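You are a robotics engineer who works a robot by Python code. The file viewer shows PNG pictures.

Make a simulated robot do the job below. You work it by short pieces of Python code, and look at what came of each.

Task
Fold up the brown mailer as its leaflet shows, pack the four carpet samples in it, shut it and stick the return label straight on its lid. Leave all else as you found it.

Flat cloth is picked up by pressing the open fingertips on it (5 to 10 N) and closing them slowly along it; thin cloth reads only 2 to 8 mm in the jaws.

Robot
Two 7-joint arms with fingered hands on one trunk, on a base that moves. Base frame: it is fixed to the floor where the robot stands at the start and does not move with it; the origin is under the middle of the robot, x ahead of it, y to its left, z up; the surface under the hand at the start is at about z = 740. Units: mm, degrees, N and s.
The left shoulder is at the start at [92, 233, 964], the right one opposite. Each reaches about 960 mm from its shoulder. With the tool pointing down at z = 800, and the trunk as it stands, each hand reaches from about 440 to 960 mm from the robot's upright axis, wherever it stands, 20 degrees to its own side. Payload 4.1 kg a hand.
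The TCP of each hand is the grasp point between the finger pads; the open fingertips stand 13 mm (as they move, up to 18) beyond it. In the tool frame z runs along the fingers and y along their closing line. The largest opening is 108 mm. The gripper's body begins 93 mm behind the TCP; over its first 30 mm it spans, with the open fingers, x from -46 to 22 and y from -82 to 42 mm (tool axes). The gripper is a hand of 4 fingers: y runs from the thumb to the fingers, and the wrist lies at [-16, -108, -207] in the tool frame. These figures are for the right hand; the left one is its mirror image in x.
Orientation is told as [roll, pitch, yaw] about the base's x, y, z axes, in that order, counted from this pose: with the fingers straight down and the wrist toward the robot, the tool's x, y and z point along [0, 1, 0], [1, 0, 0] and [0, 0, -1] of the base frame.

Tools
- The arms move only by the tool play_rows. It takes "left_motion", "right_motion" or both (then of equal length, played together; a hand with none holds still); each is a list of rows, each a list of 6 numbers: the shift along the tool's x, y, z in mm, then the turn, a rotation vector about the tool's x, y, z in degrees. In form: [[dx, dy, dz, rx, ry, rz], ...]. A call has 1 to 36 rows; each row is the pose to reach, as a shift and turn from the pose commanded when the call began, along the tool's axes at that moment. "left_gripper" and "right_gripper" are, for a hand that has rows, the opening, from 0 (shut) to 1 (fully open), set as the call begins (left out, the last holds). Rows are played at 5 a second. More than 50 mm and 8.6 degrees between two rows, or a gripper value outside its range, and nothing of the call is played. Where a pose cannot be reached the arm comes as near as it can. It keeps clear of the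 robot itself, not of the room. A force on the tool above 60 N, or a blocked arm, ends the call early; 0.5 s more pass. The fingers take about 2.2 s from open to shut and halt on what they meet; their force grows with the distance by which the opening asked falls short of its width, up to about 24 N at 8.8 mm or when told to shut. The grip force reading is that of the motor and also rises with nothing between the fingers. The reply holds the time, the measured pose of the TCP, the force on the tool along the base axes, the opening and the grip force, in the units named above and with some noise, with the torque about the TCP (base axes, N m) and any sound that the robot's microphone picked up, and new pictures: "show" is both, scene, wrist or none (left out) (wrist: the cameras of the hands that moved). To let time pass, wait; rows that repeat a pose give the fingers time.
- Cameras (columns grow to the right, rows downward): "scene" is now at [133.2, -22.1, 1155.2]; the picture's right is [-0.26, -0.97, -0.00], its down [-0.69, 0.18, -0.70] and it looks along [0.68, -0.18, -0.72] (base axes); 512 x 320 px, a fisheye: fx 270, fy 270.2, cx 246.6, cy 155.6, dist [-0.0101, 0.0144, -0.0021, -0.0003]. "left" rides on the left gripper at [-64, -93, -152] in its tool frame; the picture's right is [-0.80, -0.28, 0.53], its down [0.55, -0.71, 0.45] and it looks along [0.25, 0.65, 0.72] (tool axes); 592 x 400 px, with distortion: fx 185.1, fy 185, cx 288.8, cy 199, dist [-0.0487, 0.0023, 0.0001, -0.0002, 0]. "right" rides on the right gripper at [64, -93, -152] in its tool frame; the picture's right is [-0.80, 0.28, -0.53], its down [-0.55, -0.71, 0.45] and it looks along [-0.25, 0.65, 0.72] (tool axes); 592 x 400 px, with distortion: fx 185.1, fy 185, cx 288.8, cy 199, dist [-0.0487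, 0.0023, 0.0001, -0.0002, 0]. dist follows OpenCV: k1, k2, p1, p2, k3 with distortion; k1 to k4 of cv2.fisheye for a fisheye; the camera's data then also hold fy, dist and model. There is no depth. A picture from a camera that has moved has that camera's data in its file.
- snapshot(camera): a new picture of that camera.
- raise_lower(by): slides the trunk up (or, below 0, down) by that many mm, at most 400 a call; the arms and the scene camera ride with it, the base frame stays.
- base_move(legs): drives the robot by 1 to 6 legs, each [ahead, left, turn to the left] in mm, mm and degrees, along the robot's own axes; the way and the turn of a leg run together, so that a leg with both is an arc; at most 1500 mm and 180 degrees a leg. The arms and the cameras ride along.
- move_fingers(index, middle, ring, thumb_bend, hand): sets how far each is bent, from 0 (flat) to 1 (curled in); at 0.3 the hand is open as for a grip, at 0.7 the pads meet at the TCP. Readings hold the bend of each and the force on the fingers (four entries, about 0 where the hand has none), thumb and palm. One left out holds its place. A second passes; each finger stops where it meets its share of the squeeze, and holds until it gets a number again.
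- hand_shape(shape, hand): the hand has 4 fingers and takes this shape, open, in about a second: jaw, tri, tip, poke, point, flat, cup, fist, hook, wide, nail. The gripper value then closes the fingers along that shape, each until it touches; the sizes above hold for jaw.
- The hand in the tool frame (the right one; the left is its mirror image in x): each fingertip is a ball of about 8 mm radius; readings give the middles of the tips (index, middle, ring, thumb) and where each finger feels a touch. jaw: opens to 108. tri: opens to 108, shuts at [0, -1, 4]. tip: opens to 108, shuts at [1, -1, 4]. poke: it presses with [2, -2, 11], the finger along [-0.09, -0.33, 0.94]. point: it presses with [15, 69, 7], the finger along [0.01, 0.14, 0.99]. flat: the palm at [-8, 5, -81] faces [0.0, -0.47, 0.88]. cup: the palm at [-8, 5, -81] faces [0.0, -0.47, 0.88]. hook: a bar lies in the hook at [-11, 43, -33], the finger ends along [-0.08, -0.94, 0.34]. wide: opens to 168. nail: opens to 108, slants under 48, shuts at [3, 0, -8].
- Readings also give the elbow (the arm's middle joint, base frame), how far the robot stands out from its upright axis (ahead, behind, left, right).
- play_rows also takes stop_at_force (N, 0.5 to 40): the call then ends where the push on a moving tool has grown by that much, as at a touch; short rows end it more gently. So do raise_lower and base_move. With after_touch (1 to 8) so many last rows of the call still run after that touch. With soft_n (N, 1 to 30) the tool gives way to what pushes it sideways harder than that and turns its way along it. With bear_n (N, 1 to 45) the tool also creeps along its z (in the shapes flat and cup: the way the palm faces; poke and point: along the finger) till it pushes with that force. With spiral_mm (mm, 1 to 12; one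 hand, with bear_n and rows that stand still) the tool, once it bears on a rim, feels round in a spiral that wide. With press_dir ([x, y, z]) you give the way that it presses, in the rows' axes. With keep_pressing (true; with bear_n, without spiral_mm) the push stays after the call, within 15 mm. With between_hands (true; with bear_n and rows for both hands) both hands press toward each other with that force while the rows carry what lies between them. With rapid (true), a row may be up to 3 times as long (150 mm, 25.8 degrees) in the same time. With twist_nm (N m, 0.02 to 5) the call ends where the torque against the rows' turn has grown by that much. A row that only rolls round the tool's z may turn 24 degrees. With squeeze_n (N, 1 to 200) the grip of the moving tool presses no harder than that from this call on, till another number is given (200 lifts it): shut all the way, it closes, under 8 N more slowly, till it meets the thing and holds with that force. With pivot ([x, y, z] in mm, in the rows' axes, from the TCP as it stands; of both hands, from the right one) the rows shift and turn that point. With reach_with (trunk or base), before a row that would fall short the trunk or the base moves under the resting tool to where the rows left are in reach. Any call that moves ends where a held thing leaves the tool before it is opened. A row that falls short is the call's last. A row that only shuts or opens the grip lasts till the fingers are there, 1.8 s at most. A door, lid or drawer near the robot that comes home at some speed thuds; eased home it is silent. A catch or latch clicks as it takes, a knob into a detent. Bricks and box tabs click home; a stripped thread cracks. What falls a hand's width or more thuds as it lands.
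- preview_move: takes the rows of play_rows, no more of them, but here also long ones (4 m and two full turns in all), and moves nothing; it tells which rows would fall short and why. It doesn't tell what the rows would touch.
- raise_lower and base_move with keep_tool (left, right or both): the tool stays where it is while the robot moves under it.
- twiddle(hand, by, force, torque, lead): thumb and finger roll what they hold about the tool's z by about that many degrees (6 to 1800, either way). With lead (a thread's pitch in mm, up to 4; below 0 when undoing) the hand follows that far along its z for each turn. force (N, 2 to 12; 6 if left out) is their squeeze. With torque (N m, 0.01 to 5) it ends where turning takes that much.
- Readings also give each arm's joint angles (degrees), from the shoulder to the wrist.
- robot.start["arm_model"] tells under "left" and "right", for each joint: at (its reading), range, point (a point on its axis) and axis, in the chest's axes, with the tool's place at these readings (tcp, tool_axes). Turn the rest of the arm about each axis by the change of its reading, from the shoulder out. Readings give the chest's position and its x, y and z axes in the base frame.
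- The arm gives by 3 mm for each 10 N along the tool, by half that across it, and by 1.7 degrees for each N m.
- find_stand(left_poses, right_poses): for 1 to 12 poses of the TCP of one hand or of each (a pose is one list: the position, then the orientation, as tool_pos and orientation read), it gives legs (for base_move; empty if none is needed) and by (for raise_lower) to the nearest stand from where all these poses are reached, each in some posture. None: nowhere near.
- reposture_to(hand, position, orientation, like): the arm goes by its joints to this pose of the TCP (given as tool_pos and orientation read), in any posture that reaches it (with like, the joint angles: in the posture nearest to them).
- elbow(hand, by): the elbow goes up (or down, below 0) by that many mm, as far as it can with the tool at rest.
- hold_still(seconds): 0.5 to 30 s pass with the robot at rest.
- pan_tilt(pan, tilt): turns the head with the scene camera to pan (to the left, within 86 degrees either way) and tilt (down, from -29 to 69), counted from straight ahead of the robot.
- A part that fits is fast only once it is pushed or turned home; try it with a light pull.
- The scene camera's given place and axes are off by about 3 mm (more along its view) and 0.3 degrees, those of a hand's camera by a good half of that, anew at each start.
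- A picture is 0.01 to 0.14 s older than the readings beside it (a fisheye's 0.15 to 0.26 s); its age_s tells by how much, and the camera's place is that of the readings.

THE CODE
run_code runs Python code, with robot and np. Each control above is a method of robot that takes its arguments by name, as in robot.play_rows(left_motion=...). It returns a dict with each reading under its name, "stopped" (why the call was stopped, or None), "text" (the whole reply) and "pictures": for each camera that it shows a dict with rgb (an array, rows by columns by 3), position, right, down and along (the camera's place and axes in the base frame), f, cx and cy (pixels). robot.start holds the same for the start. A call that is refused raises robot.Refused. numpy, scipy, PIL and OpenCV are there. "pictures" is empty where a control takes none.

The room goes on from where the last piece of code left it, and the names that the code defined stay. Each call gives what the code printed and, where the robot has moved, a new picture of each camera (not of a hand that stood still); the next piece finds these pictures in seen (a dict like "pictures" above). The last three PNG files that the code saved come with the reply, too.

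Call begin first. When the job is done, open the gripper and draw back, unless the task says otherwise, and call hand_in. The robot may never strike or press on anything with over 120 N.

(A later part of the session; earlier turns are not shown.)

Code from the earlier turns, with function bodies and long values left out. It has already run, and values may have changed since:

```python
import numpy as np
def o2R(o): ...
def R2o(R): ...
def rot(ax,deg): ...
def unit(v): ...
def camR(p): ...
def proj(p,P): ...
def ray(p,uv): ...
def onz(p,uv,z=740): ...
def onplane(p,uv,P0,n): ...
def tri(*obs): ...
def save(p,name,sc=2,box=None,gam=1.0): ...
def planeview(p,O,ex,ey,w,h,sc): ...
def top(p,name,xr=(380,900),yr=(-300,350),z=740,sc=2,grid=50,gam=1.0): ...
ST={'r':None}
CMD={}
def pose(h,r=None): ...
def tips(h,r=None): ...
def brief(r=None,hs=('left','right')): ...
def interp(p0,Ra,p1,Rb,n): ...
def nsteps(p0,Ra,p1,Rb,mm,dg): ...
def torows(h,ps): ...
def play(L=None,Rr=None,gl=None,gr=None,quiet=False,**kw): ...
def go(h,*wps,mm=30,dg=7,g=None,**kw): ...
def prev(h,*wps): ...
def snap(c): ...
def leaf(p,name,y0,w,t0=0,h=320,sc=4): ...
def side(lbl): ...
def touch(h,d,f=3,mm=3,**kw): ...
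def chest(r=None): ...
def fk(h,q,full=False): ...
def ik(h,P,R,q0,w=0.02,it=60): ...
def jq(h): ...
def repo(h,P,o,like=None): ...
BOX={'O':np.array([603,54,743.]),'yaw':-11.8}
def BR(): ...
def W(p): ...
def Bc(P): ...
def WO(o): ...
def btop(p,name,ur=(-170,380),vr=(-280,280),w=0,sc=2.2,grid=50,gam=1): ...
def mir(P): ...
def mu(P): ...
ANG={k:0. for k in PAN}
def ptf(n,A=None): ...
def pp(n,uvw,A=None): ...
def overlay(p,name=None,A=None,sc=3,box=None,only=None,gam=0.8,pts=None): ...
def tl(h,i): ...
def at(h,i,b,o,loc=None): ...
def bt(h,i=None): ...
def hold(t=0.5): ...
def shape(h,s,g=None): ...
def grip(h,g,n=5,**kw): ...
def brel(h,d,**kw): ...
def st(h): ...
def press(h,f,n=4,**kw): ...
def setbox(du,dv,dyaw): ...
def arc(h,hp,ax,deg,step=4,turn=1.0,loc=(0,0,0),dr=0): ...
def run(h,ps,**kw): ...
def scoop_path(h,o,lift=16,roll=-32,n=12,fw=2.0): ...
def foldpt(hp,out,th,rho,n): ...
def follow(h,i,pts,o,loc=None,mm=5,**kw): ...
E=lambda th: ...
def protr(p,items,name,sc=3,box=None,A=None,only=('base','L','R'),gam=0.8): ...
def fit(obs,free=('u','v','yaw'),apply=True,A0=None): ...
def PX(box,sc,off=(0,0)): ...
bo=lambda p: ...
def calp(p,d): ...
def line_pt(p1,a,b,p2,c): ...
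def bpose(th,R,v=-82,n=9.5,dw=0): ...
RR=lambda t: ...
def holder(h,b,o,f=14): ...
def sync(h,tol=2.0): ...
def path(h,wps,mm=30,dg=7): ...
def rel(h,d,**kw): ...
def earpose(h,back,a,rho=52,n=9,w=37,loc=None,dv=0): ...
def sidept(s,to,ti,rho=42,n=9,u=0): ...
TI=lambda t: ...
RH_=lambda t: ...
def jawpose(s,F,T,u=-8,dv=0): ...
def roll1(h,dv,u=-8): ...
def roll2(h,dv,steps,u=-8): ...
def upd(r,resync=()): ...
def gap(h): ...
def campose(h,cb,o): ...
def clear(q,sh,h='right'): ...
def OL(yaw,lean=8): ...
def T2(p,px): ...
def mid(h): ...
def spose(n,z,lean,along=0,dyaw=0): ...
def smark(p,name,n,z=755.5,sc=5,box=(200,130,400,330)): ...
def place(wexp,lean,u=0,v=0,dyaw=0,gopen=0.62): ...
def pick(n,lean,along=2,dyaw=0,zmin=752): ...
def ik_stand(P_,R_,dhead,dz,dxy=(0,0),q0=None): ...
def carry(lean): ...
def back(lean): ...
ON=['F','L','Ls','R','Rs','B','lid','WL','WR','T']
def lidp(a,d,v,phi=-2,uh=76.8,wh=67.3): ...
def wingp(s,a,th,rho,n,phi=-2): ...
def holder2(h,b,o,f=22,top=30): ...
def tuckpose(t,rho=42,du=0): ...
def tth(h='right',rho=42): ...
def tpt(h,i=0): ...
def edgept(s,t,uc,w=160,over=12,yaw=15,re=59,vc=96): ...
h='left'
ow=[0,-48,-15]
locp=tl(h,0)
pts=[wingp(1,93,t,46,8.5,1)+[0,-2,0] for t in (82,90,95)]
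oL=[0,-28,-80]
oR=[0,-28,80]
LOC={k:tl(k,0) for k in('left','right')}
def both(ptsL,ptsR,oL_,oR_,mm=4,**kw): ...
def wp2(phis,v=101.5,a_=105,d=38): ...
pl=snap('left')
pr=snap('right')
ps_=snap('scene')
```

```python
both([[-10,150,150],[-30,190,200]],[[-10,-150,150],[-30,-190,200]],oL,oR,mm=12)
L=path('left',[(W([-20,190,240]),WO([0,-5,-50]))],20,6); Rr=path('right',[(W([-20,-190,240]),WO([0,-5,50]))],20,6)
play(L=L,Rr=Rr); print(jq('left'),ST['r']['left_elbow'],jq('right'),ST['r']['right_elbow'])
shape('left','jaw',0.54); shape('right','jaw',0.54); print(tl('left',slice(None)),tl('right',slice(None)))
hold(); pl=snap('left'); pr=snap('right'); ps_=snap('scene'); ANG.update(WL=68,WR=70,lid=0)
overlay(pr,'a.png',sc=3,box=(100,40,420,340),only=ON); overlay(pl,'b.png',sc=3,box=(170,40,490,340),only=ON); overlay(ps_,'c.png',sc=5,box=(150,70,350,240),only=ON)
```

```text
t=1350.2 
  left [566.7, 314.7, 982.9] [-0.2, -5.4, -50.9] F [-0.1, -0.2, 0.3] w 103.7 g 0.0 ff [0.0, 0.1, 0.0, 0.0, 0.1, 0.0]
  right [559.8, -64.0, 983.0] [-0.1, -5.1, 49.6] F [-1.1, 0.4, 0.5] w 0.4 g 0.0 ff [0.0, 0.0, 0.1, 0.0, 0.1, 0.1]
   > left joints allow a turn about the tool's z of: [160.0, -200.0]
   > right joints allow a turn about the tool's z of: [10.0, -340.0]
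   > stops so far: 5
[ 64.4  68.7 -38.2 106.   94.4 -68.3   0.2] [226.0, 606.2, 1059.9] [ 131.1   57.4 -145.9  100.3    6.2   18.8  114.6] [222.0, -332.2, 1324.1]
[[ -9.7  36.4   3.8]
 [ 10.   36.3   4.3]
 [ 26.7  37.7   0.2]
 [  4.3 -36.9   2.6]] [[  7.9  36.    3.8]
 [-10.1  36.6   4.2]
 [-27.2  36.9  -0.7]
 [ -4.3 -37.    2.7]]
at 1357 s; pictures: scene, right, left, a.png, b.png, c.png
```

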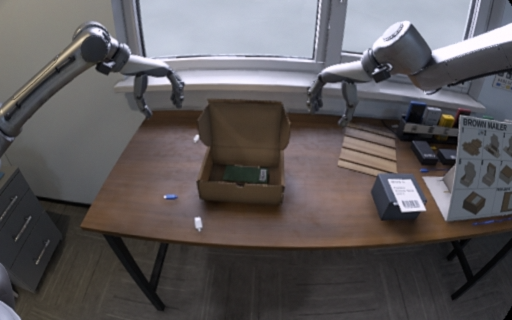

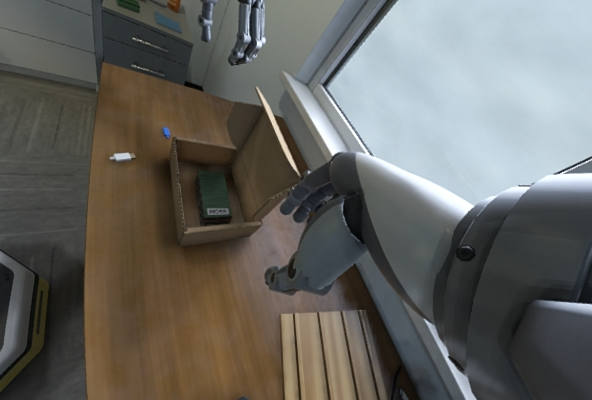

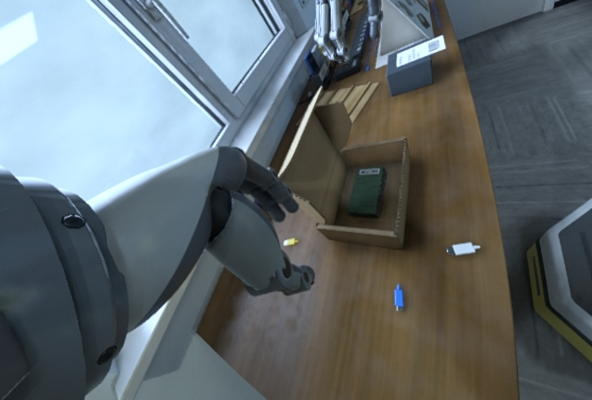

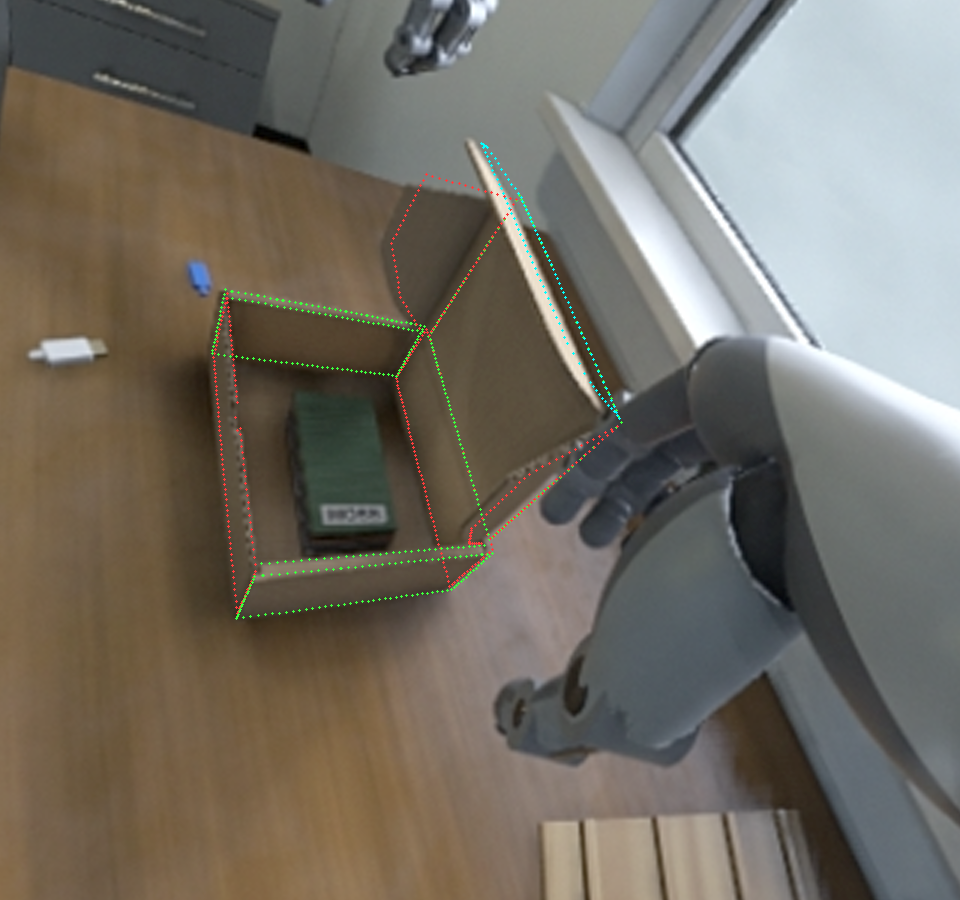

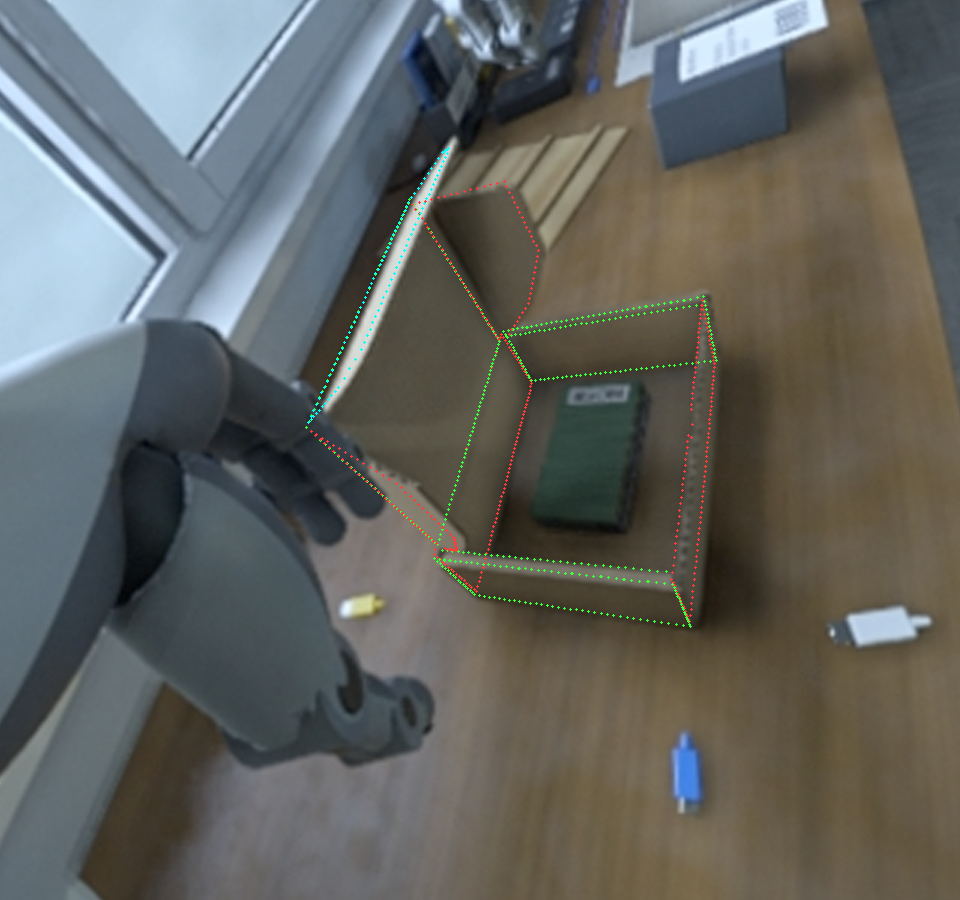

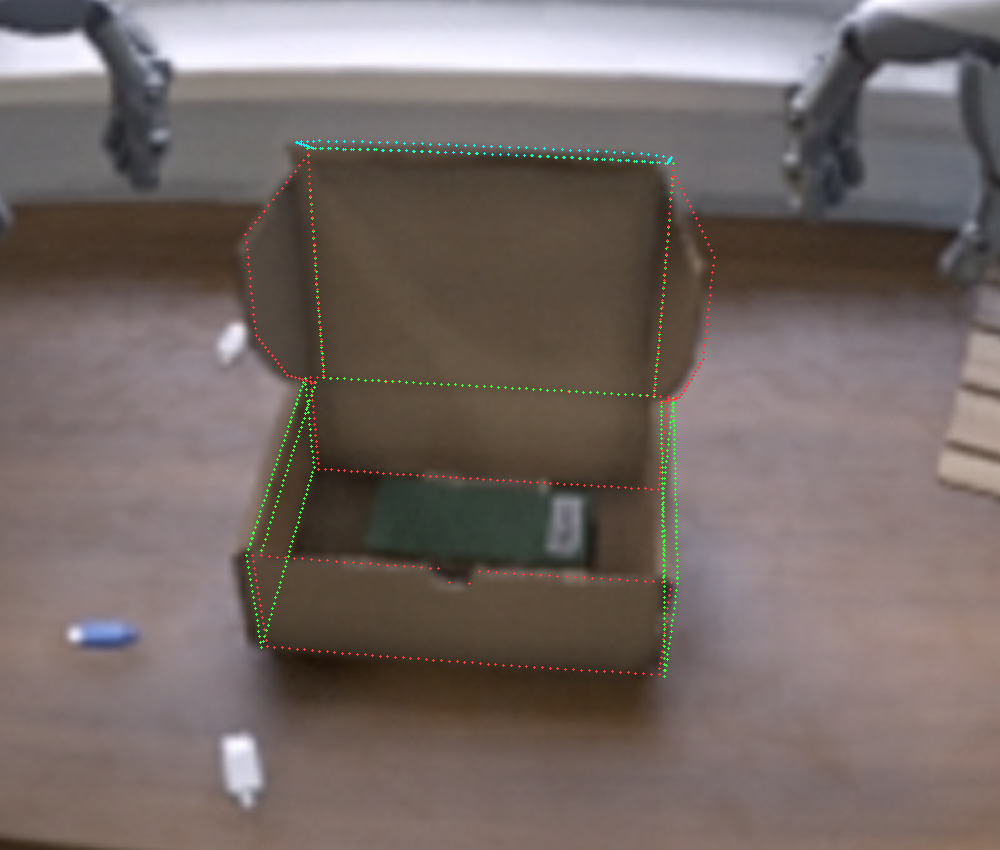

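```python
go('right',(np.array([500,-190,1020.]),WO([0,0,45])),mm=20,quiet=True); print(jq('right'))
q,e=ik('right',np.array([520,-185,1020.]),WO([0,0,45]),np.array([75,65,-45,110,90,-68,10.])); print(q,e,fk('right',q,True)[2][3])
repo('right',np.array([520,-185,1020.]),WO([0,0,45]),q)
```

```text
[ 138.6   75.1 -148.1   99.4  -25.3   34.8  137.6]
[ 72.2  74.  -43.9 112.   95.9 -72.   12.1] 0.000968099265070546 [ 203.3 -475.9 1108.4]
t=1362.3 
  right [519.9, -186.7, 1020.5] [0.0, -0.2, 44.0] F [-0.3, 0.2, -0.5] w 58.1 g 0.0 ff [0.0, 0.0, 0.0, 0.1, 0.0, 0.1]
   > stops so far: 5
[ 71.7  74.4 -42.6 113.   95.7 -72.3  12.9] [203.4, -479.5, 1103.8]
at 1362 s; pictures: scene, right
```

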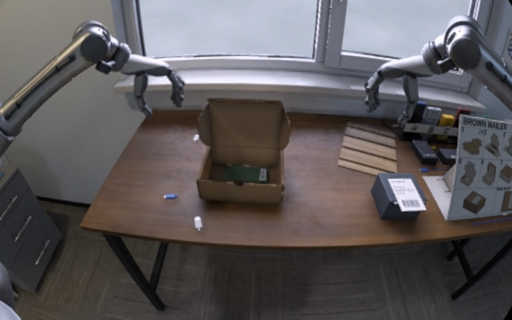

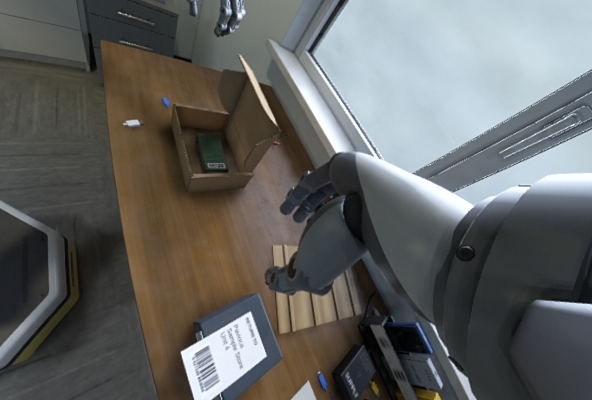

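```python
TH={k:tl(k,3) for k in('left','right')}
def strad(s,phi,vT,dd=0,a_=106,k=0.7,psi=42):
    hh='left' if s>0 else 'right'; R=BR()@rot('y',-k*phi)@o2R([0,0,-s*psi])
    lag=np.radians(phi*(1-k)); d=46*np.cos(lag)-9.5+dd
    return W(lidp(a_,d,s*vT,phi))-R@TH[hh],R
def both2(wl,wr,mm=4,dg=4,**kw):
    L=[];Rr=[]; cl=CMD['left'];cr=CMD['right']
    for a_,b_ in zip(wl,wr):
        n=max(nsteps(*cl,*a_,mm,dg),nsteps(*cr,*b_,mm,dg)); L+=interp(*cl,*a_,n); Rr+=interp(*cr,*b_,n); cl,cr=a_,b_
    kw.setdefault('quiet',True); return play(L=L,Rr=Rr,**kw)
def sboth(args,**kw): return both2([strad(1,*a_) for a_ in args],[strad(-1,*a_) for a_ in args],**kw)
for s,hh in((1,'left'),(-1,'right')):
    q=jq(hh)
    for f in (0,30,58):
        q,e=ik(hh,*strad(s,f,103),q); print(hh,f,q,round(e,1))
sboth([(0,235,-7),(0,190,-7)],mm=15,dg=6)
r=sboth([(0,128,-7)],mm=5,stop_at_force=3); st('left'); st('right'); print(bt('left'),bt('right'))
hold(); pl=snap('left'); pr=snap('right')
overlay(pr,'a.png',sc=3,box=(100,100,420,400),only=ON); overlay(pl,'b.png',sc=3,box=(170,100,490,400),only=ON)
```

```text
left 0 [ 73.   47.6 -51.3  90.4  76.6 -69.1  12.9] 0.0
left 30 [ 55.2  52.  -46.3 115.9  44.4 -61.6  25. ] 0.0
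left 58 [ 35.9  46.6 -43.4 123.    9.7 -52.7  25.7] 0.0
right 0 [ 80.3  37.2 -59.6  86.8  71.9 -66.6  24.4] 0.0
right 30 [ 65.9  40.7 -58.6 111.4  35.9 -65.5  38.8] 0.0
right 58 [ 51.3  38.1 -61.9 117.4  -0.6 -61.9  42.9] 0.0
left tips(box) idx [ 94.5  66.8 174.5] th [ 49.2 126.2 175.6] F(box) [-0.4 -0.3  0.8] ff [0.0, 0.0, 0.0, 0.0, 0.0, 0.0] w 58.1 
right tips(box) idx [ 90.9 -70.  169.1] th [  45.2 -128.2  170.6] F(box) [ 0.3  0.  -0.3] ff [0.0, 0.0, 0.0, 0.0, 0.0, 0.0] w 58.1 
[[ 94.5  66.8 174.5]
 [107.8  81.5 174.5]
 [119.7  93.1 177.8]
 [ 49.2 126.2 175.6]] [[  90.9  -70.   169.1]
 [ 103.5  -82.9  168.7]
 [ 115.3  -95.4  173.7]
 [  45.2 -128.2  170.6]]
at 1370 s; pictures: scene, right, left, a.png, b.png
```

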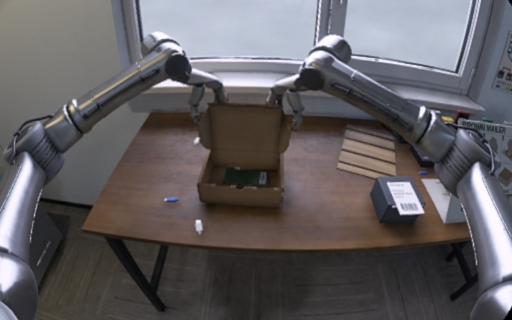

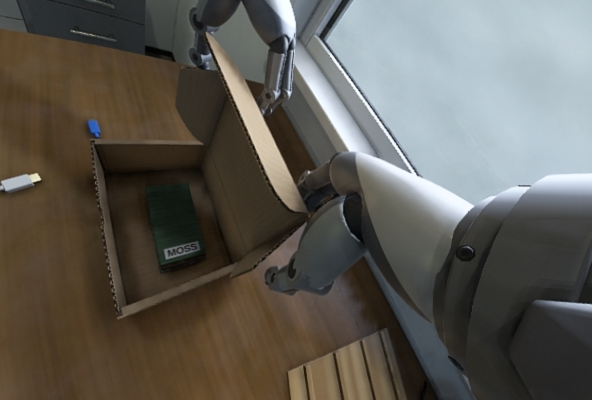

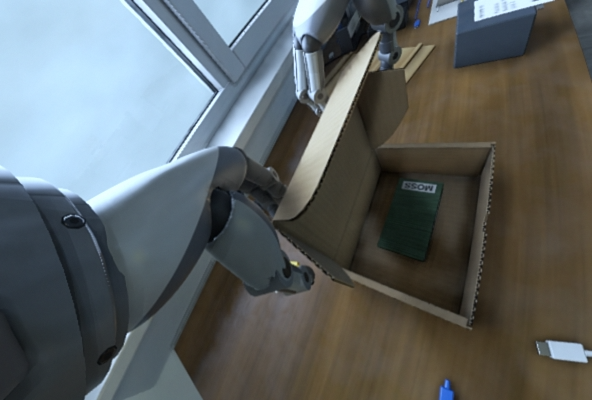

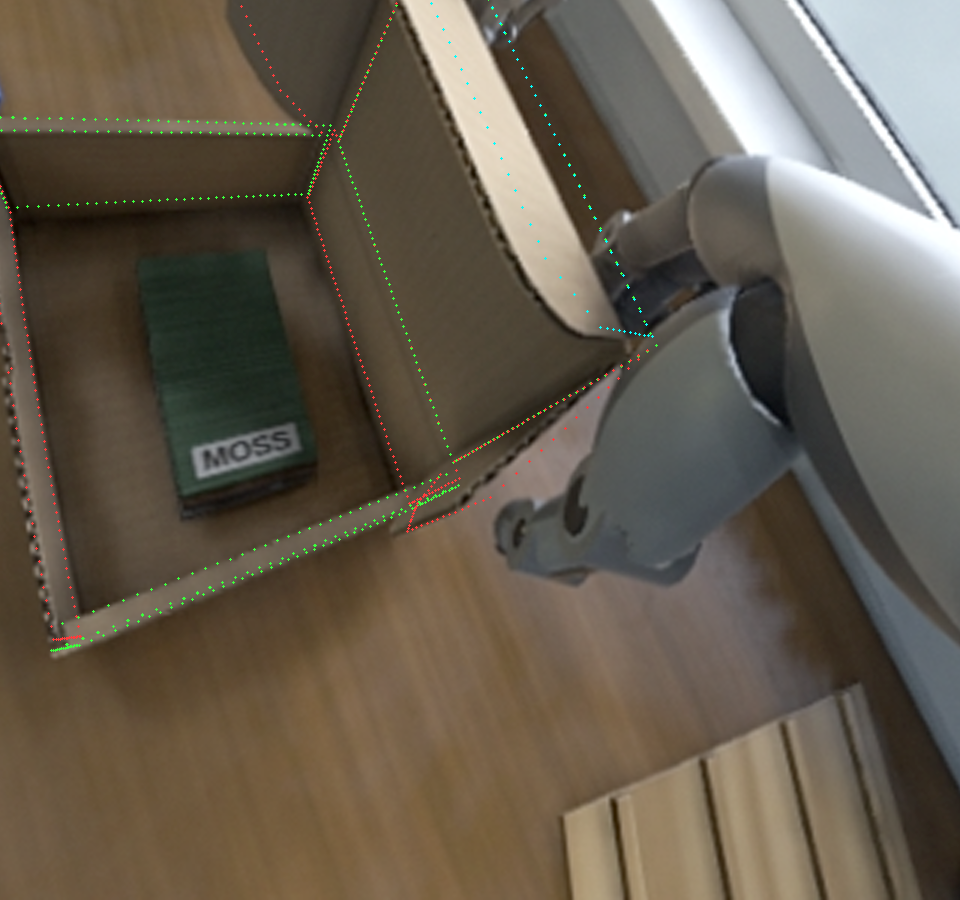

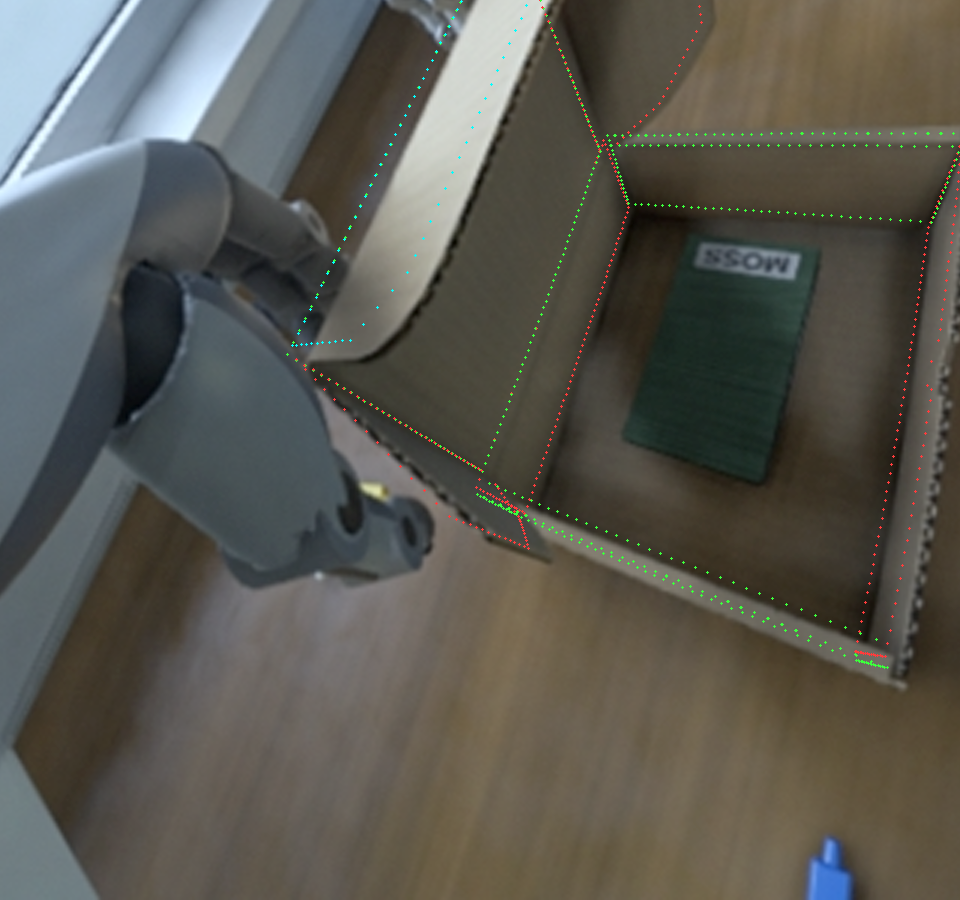

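```python
import inspect
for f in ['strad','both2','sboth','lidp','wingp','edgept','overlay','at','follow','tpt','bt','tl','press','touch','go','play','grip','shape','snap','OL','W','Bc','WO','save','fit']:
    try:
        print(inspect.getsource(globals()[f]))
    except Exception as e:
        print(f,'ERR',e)
print(BOX,ANG,ON)
```

```text
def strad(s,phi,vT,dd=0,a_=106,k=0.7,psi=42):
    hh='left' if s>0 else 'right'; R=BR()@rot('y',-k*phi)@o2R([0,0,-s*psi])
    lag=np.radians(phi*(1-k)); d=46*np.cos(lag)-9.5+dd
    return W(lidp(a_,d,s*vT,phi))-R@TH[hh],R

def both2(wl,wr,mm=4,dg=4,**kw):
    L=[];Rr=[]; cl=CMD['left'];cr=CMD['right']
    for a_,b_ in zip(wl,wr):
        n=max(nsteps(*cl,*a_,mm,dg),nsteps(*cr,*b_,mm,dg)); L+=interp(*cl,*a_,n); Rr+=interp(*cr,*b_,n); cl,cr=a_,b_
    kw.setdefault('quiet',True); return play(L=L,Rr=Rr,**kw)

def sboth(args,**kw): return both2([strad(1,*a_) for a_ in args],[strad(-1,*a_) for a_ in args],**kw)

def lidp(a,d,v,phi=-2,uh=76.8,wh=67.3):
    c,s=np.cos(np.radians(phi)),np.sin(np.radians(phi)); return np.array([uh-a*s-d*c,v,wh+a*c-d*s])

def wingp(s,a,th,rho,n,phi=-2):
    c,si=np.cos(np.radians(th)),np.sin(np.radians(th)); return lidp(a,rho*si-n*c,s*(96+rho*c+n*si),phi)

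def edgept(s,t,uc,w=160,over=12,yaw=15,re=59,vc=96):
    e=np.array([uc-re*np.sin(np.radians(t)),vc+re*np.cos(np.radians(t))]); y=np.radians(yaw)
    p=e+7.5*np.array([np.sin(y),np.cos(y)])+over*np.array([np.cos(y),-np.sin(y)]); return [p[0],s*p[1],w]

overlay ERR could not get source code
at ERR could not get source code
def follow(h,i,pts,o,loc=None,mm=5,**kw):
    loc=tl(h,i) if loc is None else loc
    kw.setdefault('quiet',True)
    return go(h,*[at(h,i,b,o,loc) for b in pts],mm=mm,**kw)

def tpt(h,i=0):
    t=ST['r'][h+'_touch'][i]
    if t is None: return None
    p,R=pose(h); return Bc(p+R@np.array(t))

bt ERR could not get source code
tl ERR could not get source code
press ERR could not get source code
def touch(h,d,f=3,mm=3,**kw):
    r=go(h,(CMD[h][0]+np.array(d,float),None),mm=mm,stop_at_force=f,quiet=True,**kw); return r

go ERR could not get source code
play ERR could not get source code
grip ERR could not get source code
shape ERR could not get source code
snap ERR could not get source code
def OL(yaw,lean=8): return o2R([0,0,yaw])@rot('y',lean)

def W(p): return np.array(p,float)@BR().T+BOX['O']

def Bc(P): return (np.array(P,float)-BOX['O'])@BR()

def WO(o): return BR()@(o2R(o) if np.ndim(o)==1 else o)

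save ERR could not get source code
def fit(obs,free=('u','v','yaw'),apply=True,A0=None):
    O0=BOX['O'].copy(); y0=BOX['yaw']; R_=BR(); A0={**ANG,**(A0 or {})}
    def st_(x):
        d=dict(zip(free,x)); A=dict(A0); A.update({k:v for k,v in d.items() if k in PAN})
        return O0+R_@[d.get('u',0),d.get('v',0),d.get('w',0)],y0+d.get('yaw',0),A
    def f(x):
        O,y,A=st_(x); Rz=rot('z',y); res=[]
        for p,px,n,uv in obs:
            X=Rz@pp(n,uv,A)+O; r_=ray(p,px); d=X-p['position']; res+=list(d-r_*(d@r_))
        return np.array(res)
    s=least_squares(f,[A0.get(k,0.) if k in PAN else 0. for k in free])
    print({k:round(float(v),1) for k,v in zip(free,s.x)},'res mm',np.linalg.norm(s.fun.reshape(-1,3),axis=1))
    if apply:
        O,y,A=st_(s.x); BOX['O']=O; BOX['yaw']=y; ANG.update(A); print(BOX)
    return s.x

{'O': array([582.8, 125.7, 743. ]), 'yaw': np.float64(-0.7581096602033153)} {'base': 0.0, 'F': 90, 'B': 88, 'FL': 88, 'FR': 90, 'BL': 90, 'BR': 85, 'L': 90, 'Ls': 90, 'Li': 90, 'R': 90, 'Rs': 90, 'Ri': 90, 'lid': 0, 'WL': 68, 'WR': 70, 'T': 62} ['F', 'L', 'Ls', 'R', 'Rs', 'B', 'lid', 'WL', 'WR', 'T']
at 1370 s; pictures: none, as the robot has not moved
```

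```python
ps={c:snap(c) for c in ['scene','left','right']}
for c in ps: save(ps[c],c+'_now',2)
print(CMD)
```

```text
Traceback (most recent call last):
  File "code174", line 2, in <module>
    for c in ps: save(ps[c],c+'_now',2)
                 ~~~~^^^^^^^^^^^^^^^^^^
ValueError: unknown file extension:
at 1370 s; pictures: none, as the robot has not moved
```

```python
for c in ps: save(ps[c],c+'_now.png',2)
print(CMD)
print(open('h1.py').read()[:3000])
```

```text
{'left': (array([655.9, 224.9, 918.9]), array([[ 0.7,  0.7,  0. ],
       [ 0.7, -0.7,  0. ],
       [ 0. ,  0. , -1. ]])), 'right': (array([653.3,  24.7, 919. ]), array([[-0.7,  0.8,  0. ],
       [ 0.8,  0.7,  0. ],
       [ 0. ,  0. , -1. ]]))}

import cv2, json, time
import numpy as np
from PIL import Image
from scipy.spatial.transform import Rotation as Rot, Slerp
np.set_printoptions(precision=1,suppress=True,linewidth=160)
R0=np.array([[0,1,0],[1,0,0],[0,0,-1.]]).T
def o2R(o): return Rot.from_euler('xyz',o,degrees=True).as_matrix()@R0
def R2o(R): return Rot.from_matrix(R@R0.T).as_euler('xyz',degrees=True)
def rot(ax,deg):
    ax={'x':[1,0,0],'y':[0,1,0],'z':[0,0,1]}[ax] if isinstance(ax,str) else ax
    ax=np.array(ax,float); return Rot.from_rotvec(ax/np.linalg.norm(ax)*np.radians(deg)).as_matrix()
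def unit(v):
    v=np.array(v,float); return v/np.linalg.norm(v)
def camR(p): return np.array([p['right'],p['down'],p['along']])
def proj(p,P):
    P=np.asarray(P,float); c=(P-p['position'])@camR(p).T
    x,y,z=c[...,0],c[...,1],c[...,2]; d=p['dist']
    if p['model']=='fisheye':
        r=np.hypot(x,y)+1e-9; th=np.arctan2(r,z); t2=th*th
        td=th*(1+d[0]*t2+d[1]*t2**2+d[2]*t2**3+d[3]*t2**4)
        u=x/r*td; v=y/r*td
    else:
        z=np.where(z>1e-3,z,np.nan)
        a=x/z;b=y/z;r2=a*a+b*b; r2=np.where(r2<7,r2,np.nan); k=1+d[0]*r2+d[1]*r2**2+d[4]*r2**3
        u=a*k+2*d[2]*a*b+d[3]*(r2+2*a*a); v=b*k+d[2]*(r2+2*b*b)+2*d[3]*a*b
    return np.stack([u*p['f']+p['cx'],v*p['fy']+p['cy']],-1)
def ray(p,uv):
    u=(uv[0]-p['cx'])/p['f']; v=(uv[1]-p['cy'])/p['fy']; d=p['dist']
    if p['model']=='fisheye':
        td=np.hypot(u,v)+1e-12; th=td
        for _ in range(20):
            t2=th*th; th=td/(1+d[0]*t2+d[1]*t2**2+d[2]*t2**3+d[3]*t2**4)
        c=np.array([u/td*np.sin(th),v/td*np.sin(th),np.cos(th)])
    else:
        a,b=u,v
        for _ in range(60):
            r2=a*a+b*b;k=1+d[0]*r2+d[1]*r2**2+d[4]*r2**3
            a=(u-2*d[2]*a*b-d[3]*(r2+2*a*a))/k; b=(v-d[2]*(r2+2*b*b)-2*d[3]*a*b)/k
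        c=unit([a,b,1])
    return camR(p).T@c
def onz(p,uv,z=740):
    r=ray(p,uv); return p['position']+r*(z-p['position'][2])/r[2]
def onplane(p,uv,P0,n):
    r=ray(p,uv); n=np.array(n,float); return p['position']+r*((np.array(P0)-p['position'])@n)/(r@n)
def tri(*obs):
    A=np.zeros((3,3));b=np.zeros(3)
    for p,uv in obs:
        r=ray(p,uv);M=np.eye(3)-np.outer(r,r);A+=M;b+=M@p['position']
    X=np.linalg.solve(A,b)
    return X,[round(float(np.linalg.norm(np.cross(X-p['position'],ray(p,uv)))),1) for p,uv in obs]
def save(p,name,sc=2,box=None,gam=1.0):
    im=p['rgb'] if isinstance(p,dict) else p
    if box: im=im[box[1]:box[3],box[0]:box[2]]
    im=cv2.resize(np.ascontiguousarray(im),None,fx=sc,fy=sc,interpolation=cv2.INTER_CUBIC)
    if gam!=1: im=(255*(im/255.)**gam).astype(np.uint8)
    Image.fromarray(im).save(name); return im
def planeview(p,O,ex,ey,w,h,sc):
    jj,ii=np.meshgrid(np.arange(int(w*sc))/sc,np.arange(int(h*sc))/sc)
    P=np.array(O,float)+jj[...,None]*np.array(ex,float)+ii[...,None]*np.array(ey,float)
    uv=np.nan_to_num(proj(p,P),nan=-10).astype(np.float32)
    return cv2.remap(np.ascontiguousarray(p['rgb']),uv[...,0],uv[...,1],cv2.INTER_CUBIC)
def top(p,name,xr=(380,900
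at 1370 s; pictures: scene_now.png, left_now.png, right_now.png
```

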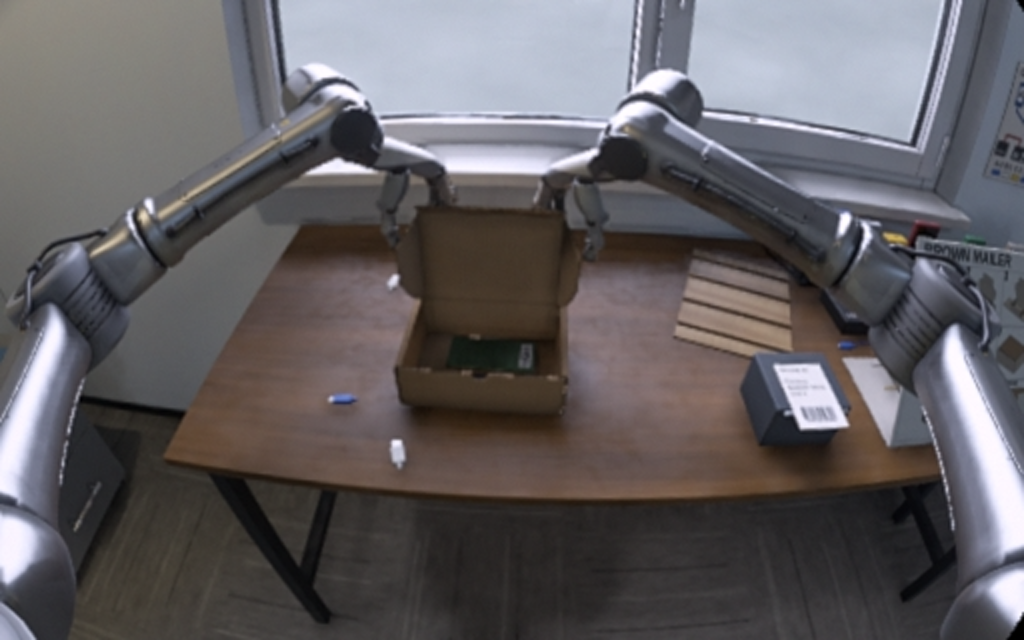

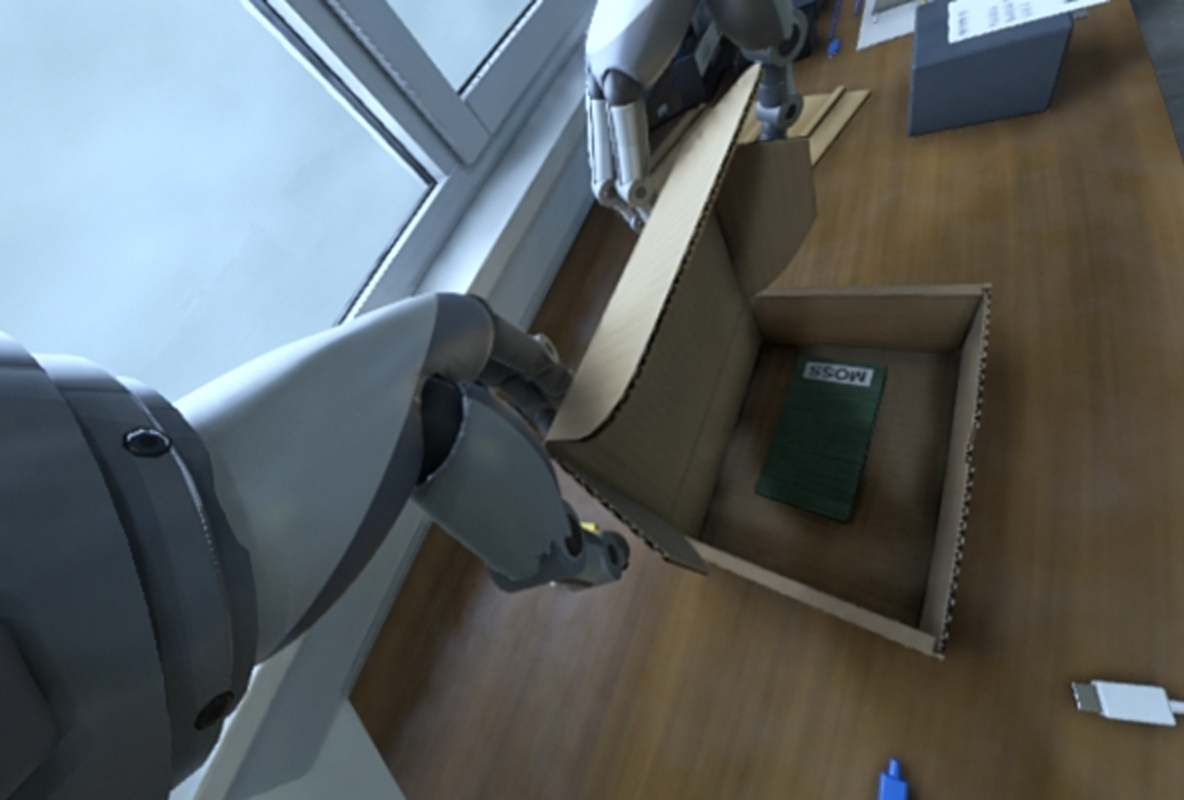

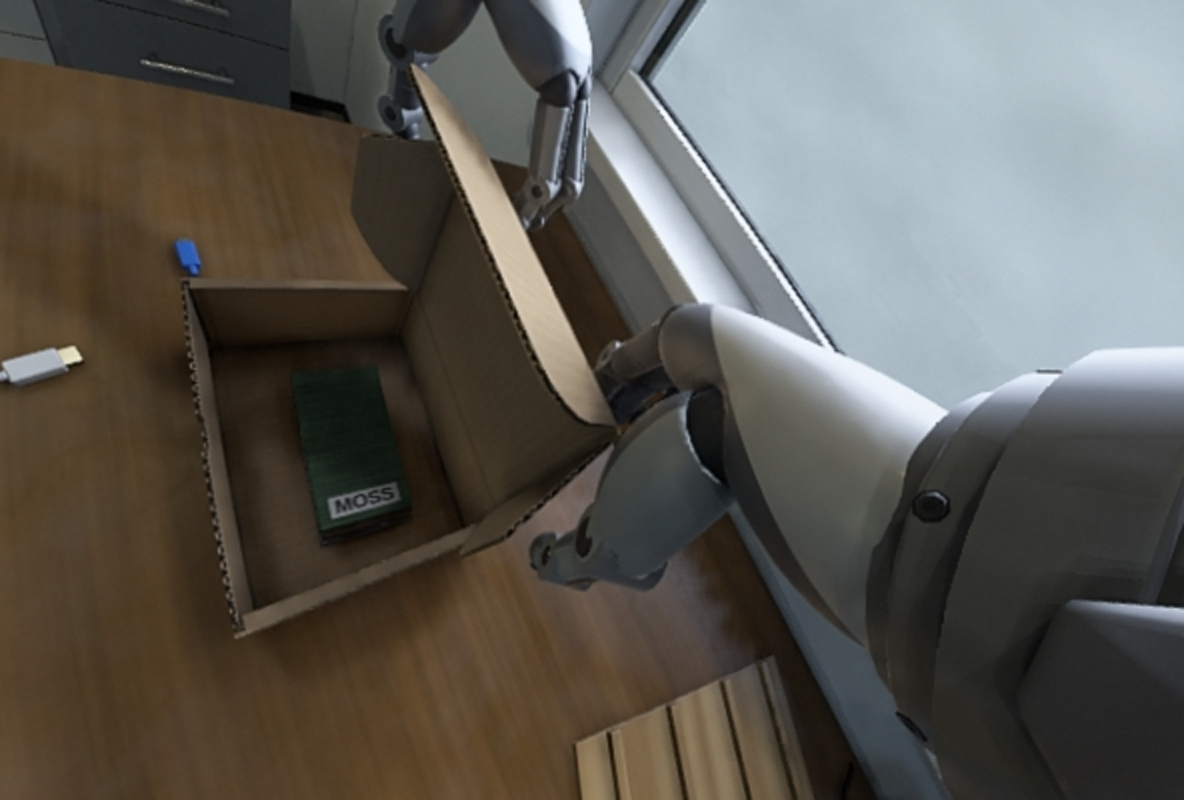

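```python
def view3(A=None,sc=2,cams=('scene','left','right')):
    global ps
    ps={c:snap(c) for c in cams}
    for c in ps:
        if c=='scene': overlay(ps[c],'o_'+c+'.png',A,4,(150,60,350,230),ON)
        else: overlay(ps[c],'o_'+c+'.png',A,sc,None,ON)
for vT in (120,114,108):
    sboth([(0,vT,-5)],mm=3); print(vT); st('left'); st('right')
view3({'WL':85,'WR':85,'lid':3})
```

```text
120
left tips(box) idx [ 90.3  60.1 174.2] th [ 45.2 119.5 175.2] F(box) [0.8 0.3 0.9] ff [0.0, 0.1, 0.0, 0.0, 0.6, 0.0] w 58.1 [None, None, None, [-2.5, -33.5, 3.1]]
right tips(box) idx [ 89.5 -61.5 170.3] th [  43.8 -119.7  171.8] F(box) [-0.5 -0.8  0. ] ff [0.1, 0.0, 0.0, 0.0, 0.0, 0.0] w 58.1 
114
left tips(box) idx [ 91.6  55.1 174.3] th [ 45.6 115.  175. ] F(box) [0.2 0.6 0.5] ff [0.1, 0.0, 0.1, 0.0, 0.9, 0.0] w 59.0 [None, None, None, [-2.5, -33.2, 3.5]]
right tips(box) idx [ 89.7 -54.9 171. ] th [  43.2 -113.3  172.6] F(box) [ 0.3 -0.8 -0.4] ff [0.1, 0.0, 0.0, 0.0, 0.5, 0.1] w 58.5 [None, None, None, [3.2, -33.9, 2.7]]
108
left tips(box) idx [ 90.3  47.7 173.7] th [ 44.1 107.5 174.2] F(box) [0.2 1.7 0.6] ff [0.0, 0.1, 0.0, 0.0, 1.9, 0.1] w 58.8 [None, None, None, [-0.9, -32.0, 2.9]]
right tips(box) idx [ 89.7 -48.4 170.7] th [  43.1 -106.8  172.3] F(box) [-0.4 -1.7  0.2] ff [0.0, 0.0, 0.1, 0.0, 1.2, 0.0] w 60.2 [None, None, None, [2.4, -33.7, 3.2]]
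at 1372 s; pictures: scene, right, left, o_scene.png, o_left.png, o_right.png
```

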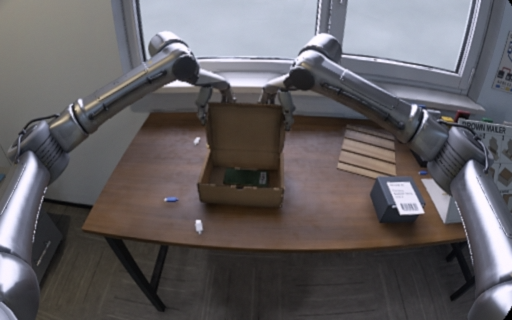

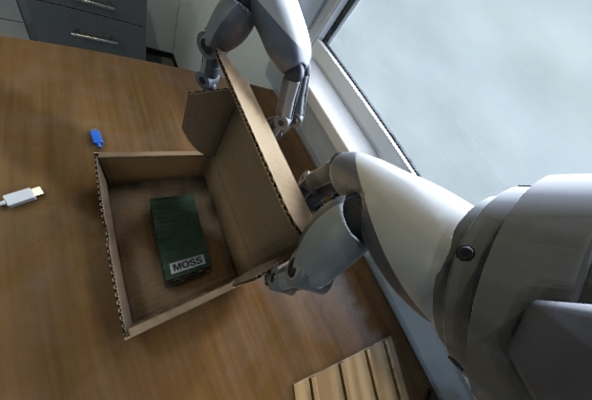

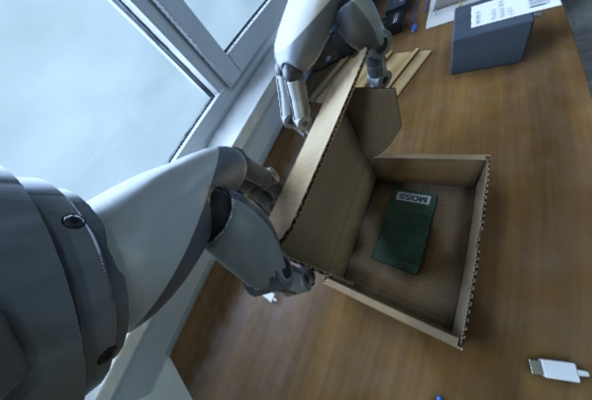

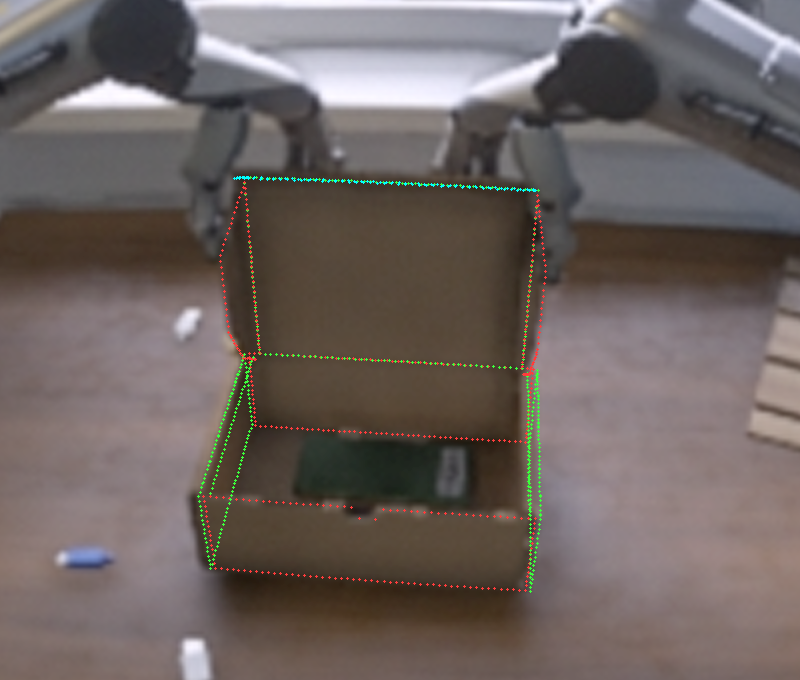

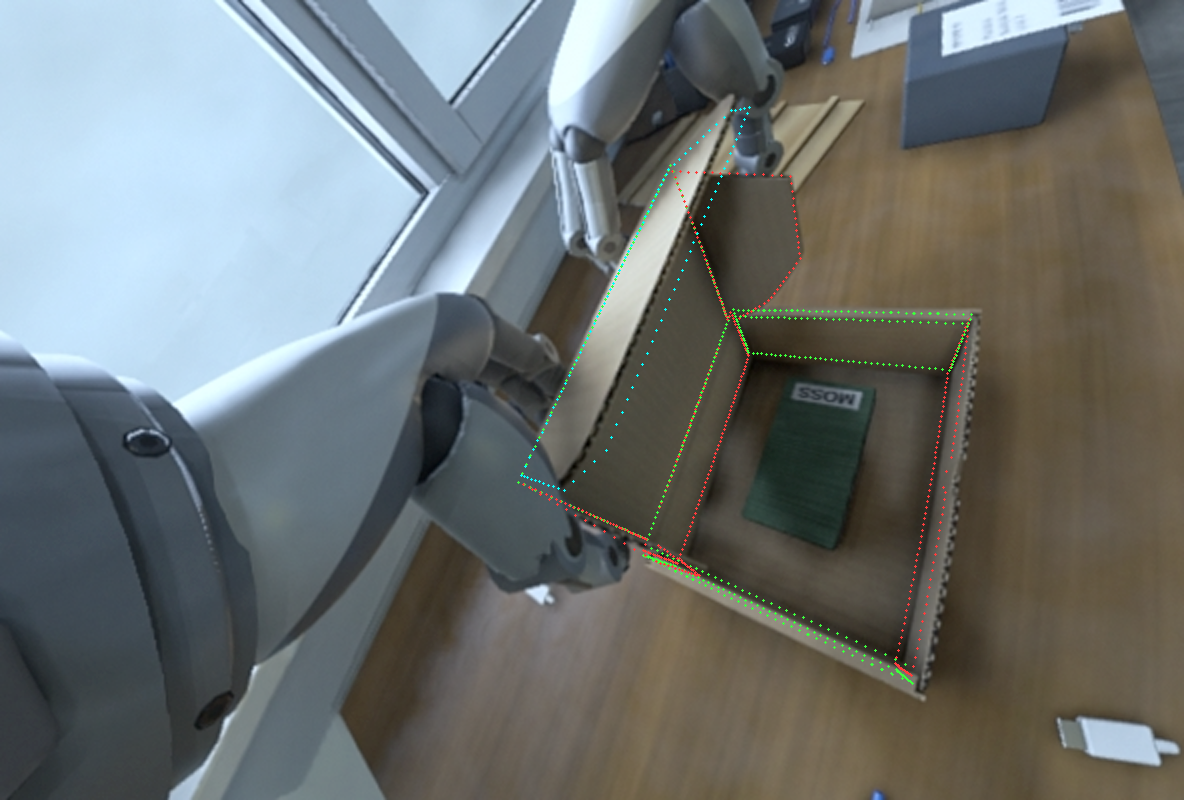

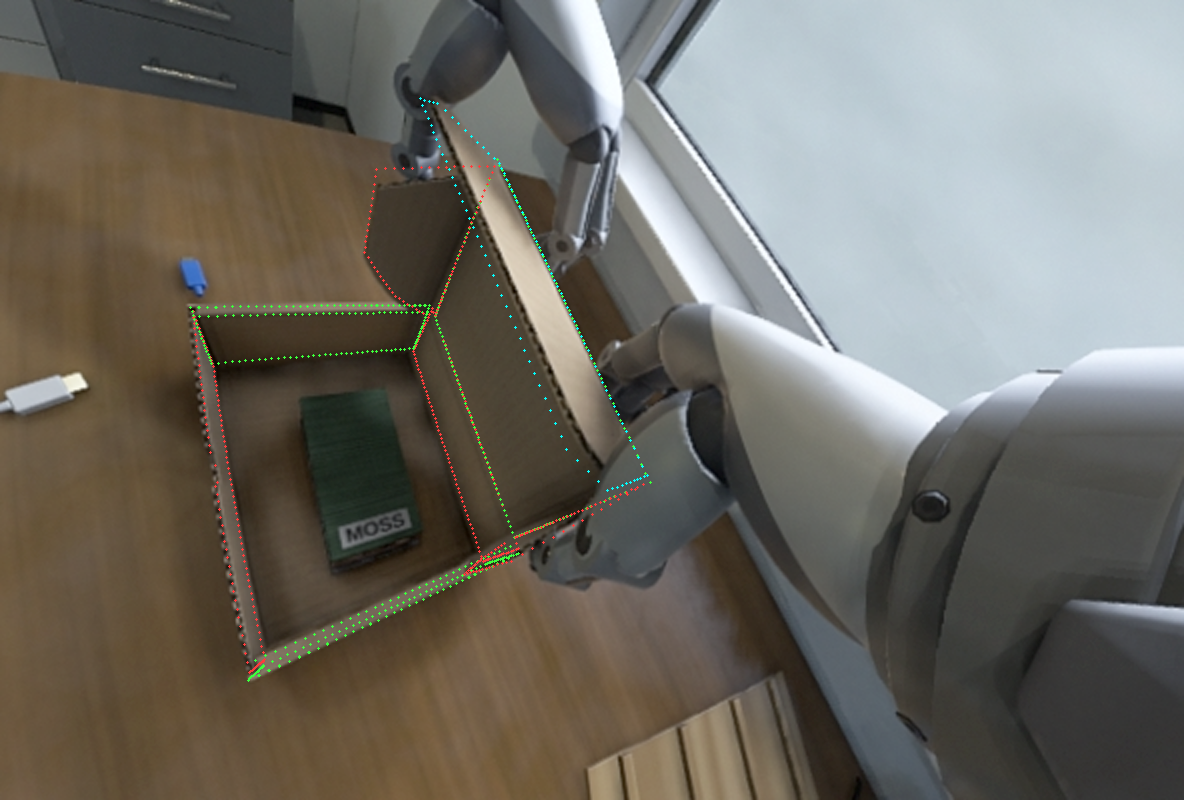

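```python
sboth([(0,103.5,-3)],mm=2); st('left'); st('right')
ps={c:snap(c) for c in ['scene','left','right']}
save(ps['left'],'a.png',6,(260,200,480,360),0.7); save(ps['right'],'b.png',6,(110,200,330,360),0.7); save(ps['scene'],'c.png',7,(180,80,310,215),0.7)
```

```text
left tips(box) idx [ 89.2  44.3 174.4] th [ 43.6 103.8 174.4] F(box) [0.1 5.3 0. ] ff [0.0, 0.1, 0.0, 0.0, 3.9, 0.0] w 58.3 [None, None, None, [-1.4, -32.0, 3.3]]
right tips(box) idx [ 86.9 -44.1 172.2] th [  40.5 -102.6  173.8] F(box) [ 0.3 -2.6 -0.6] ff [0.1, 0.0, 0.0, 0.0, 3.1, 0.0] w 58.4 [None, None, None, [0.6, -32.6, 2.8]]
at 1374 s; pictures: scene, right, left, a.png, b.png, c.png
```

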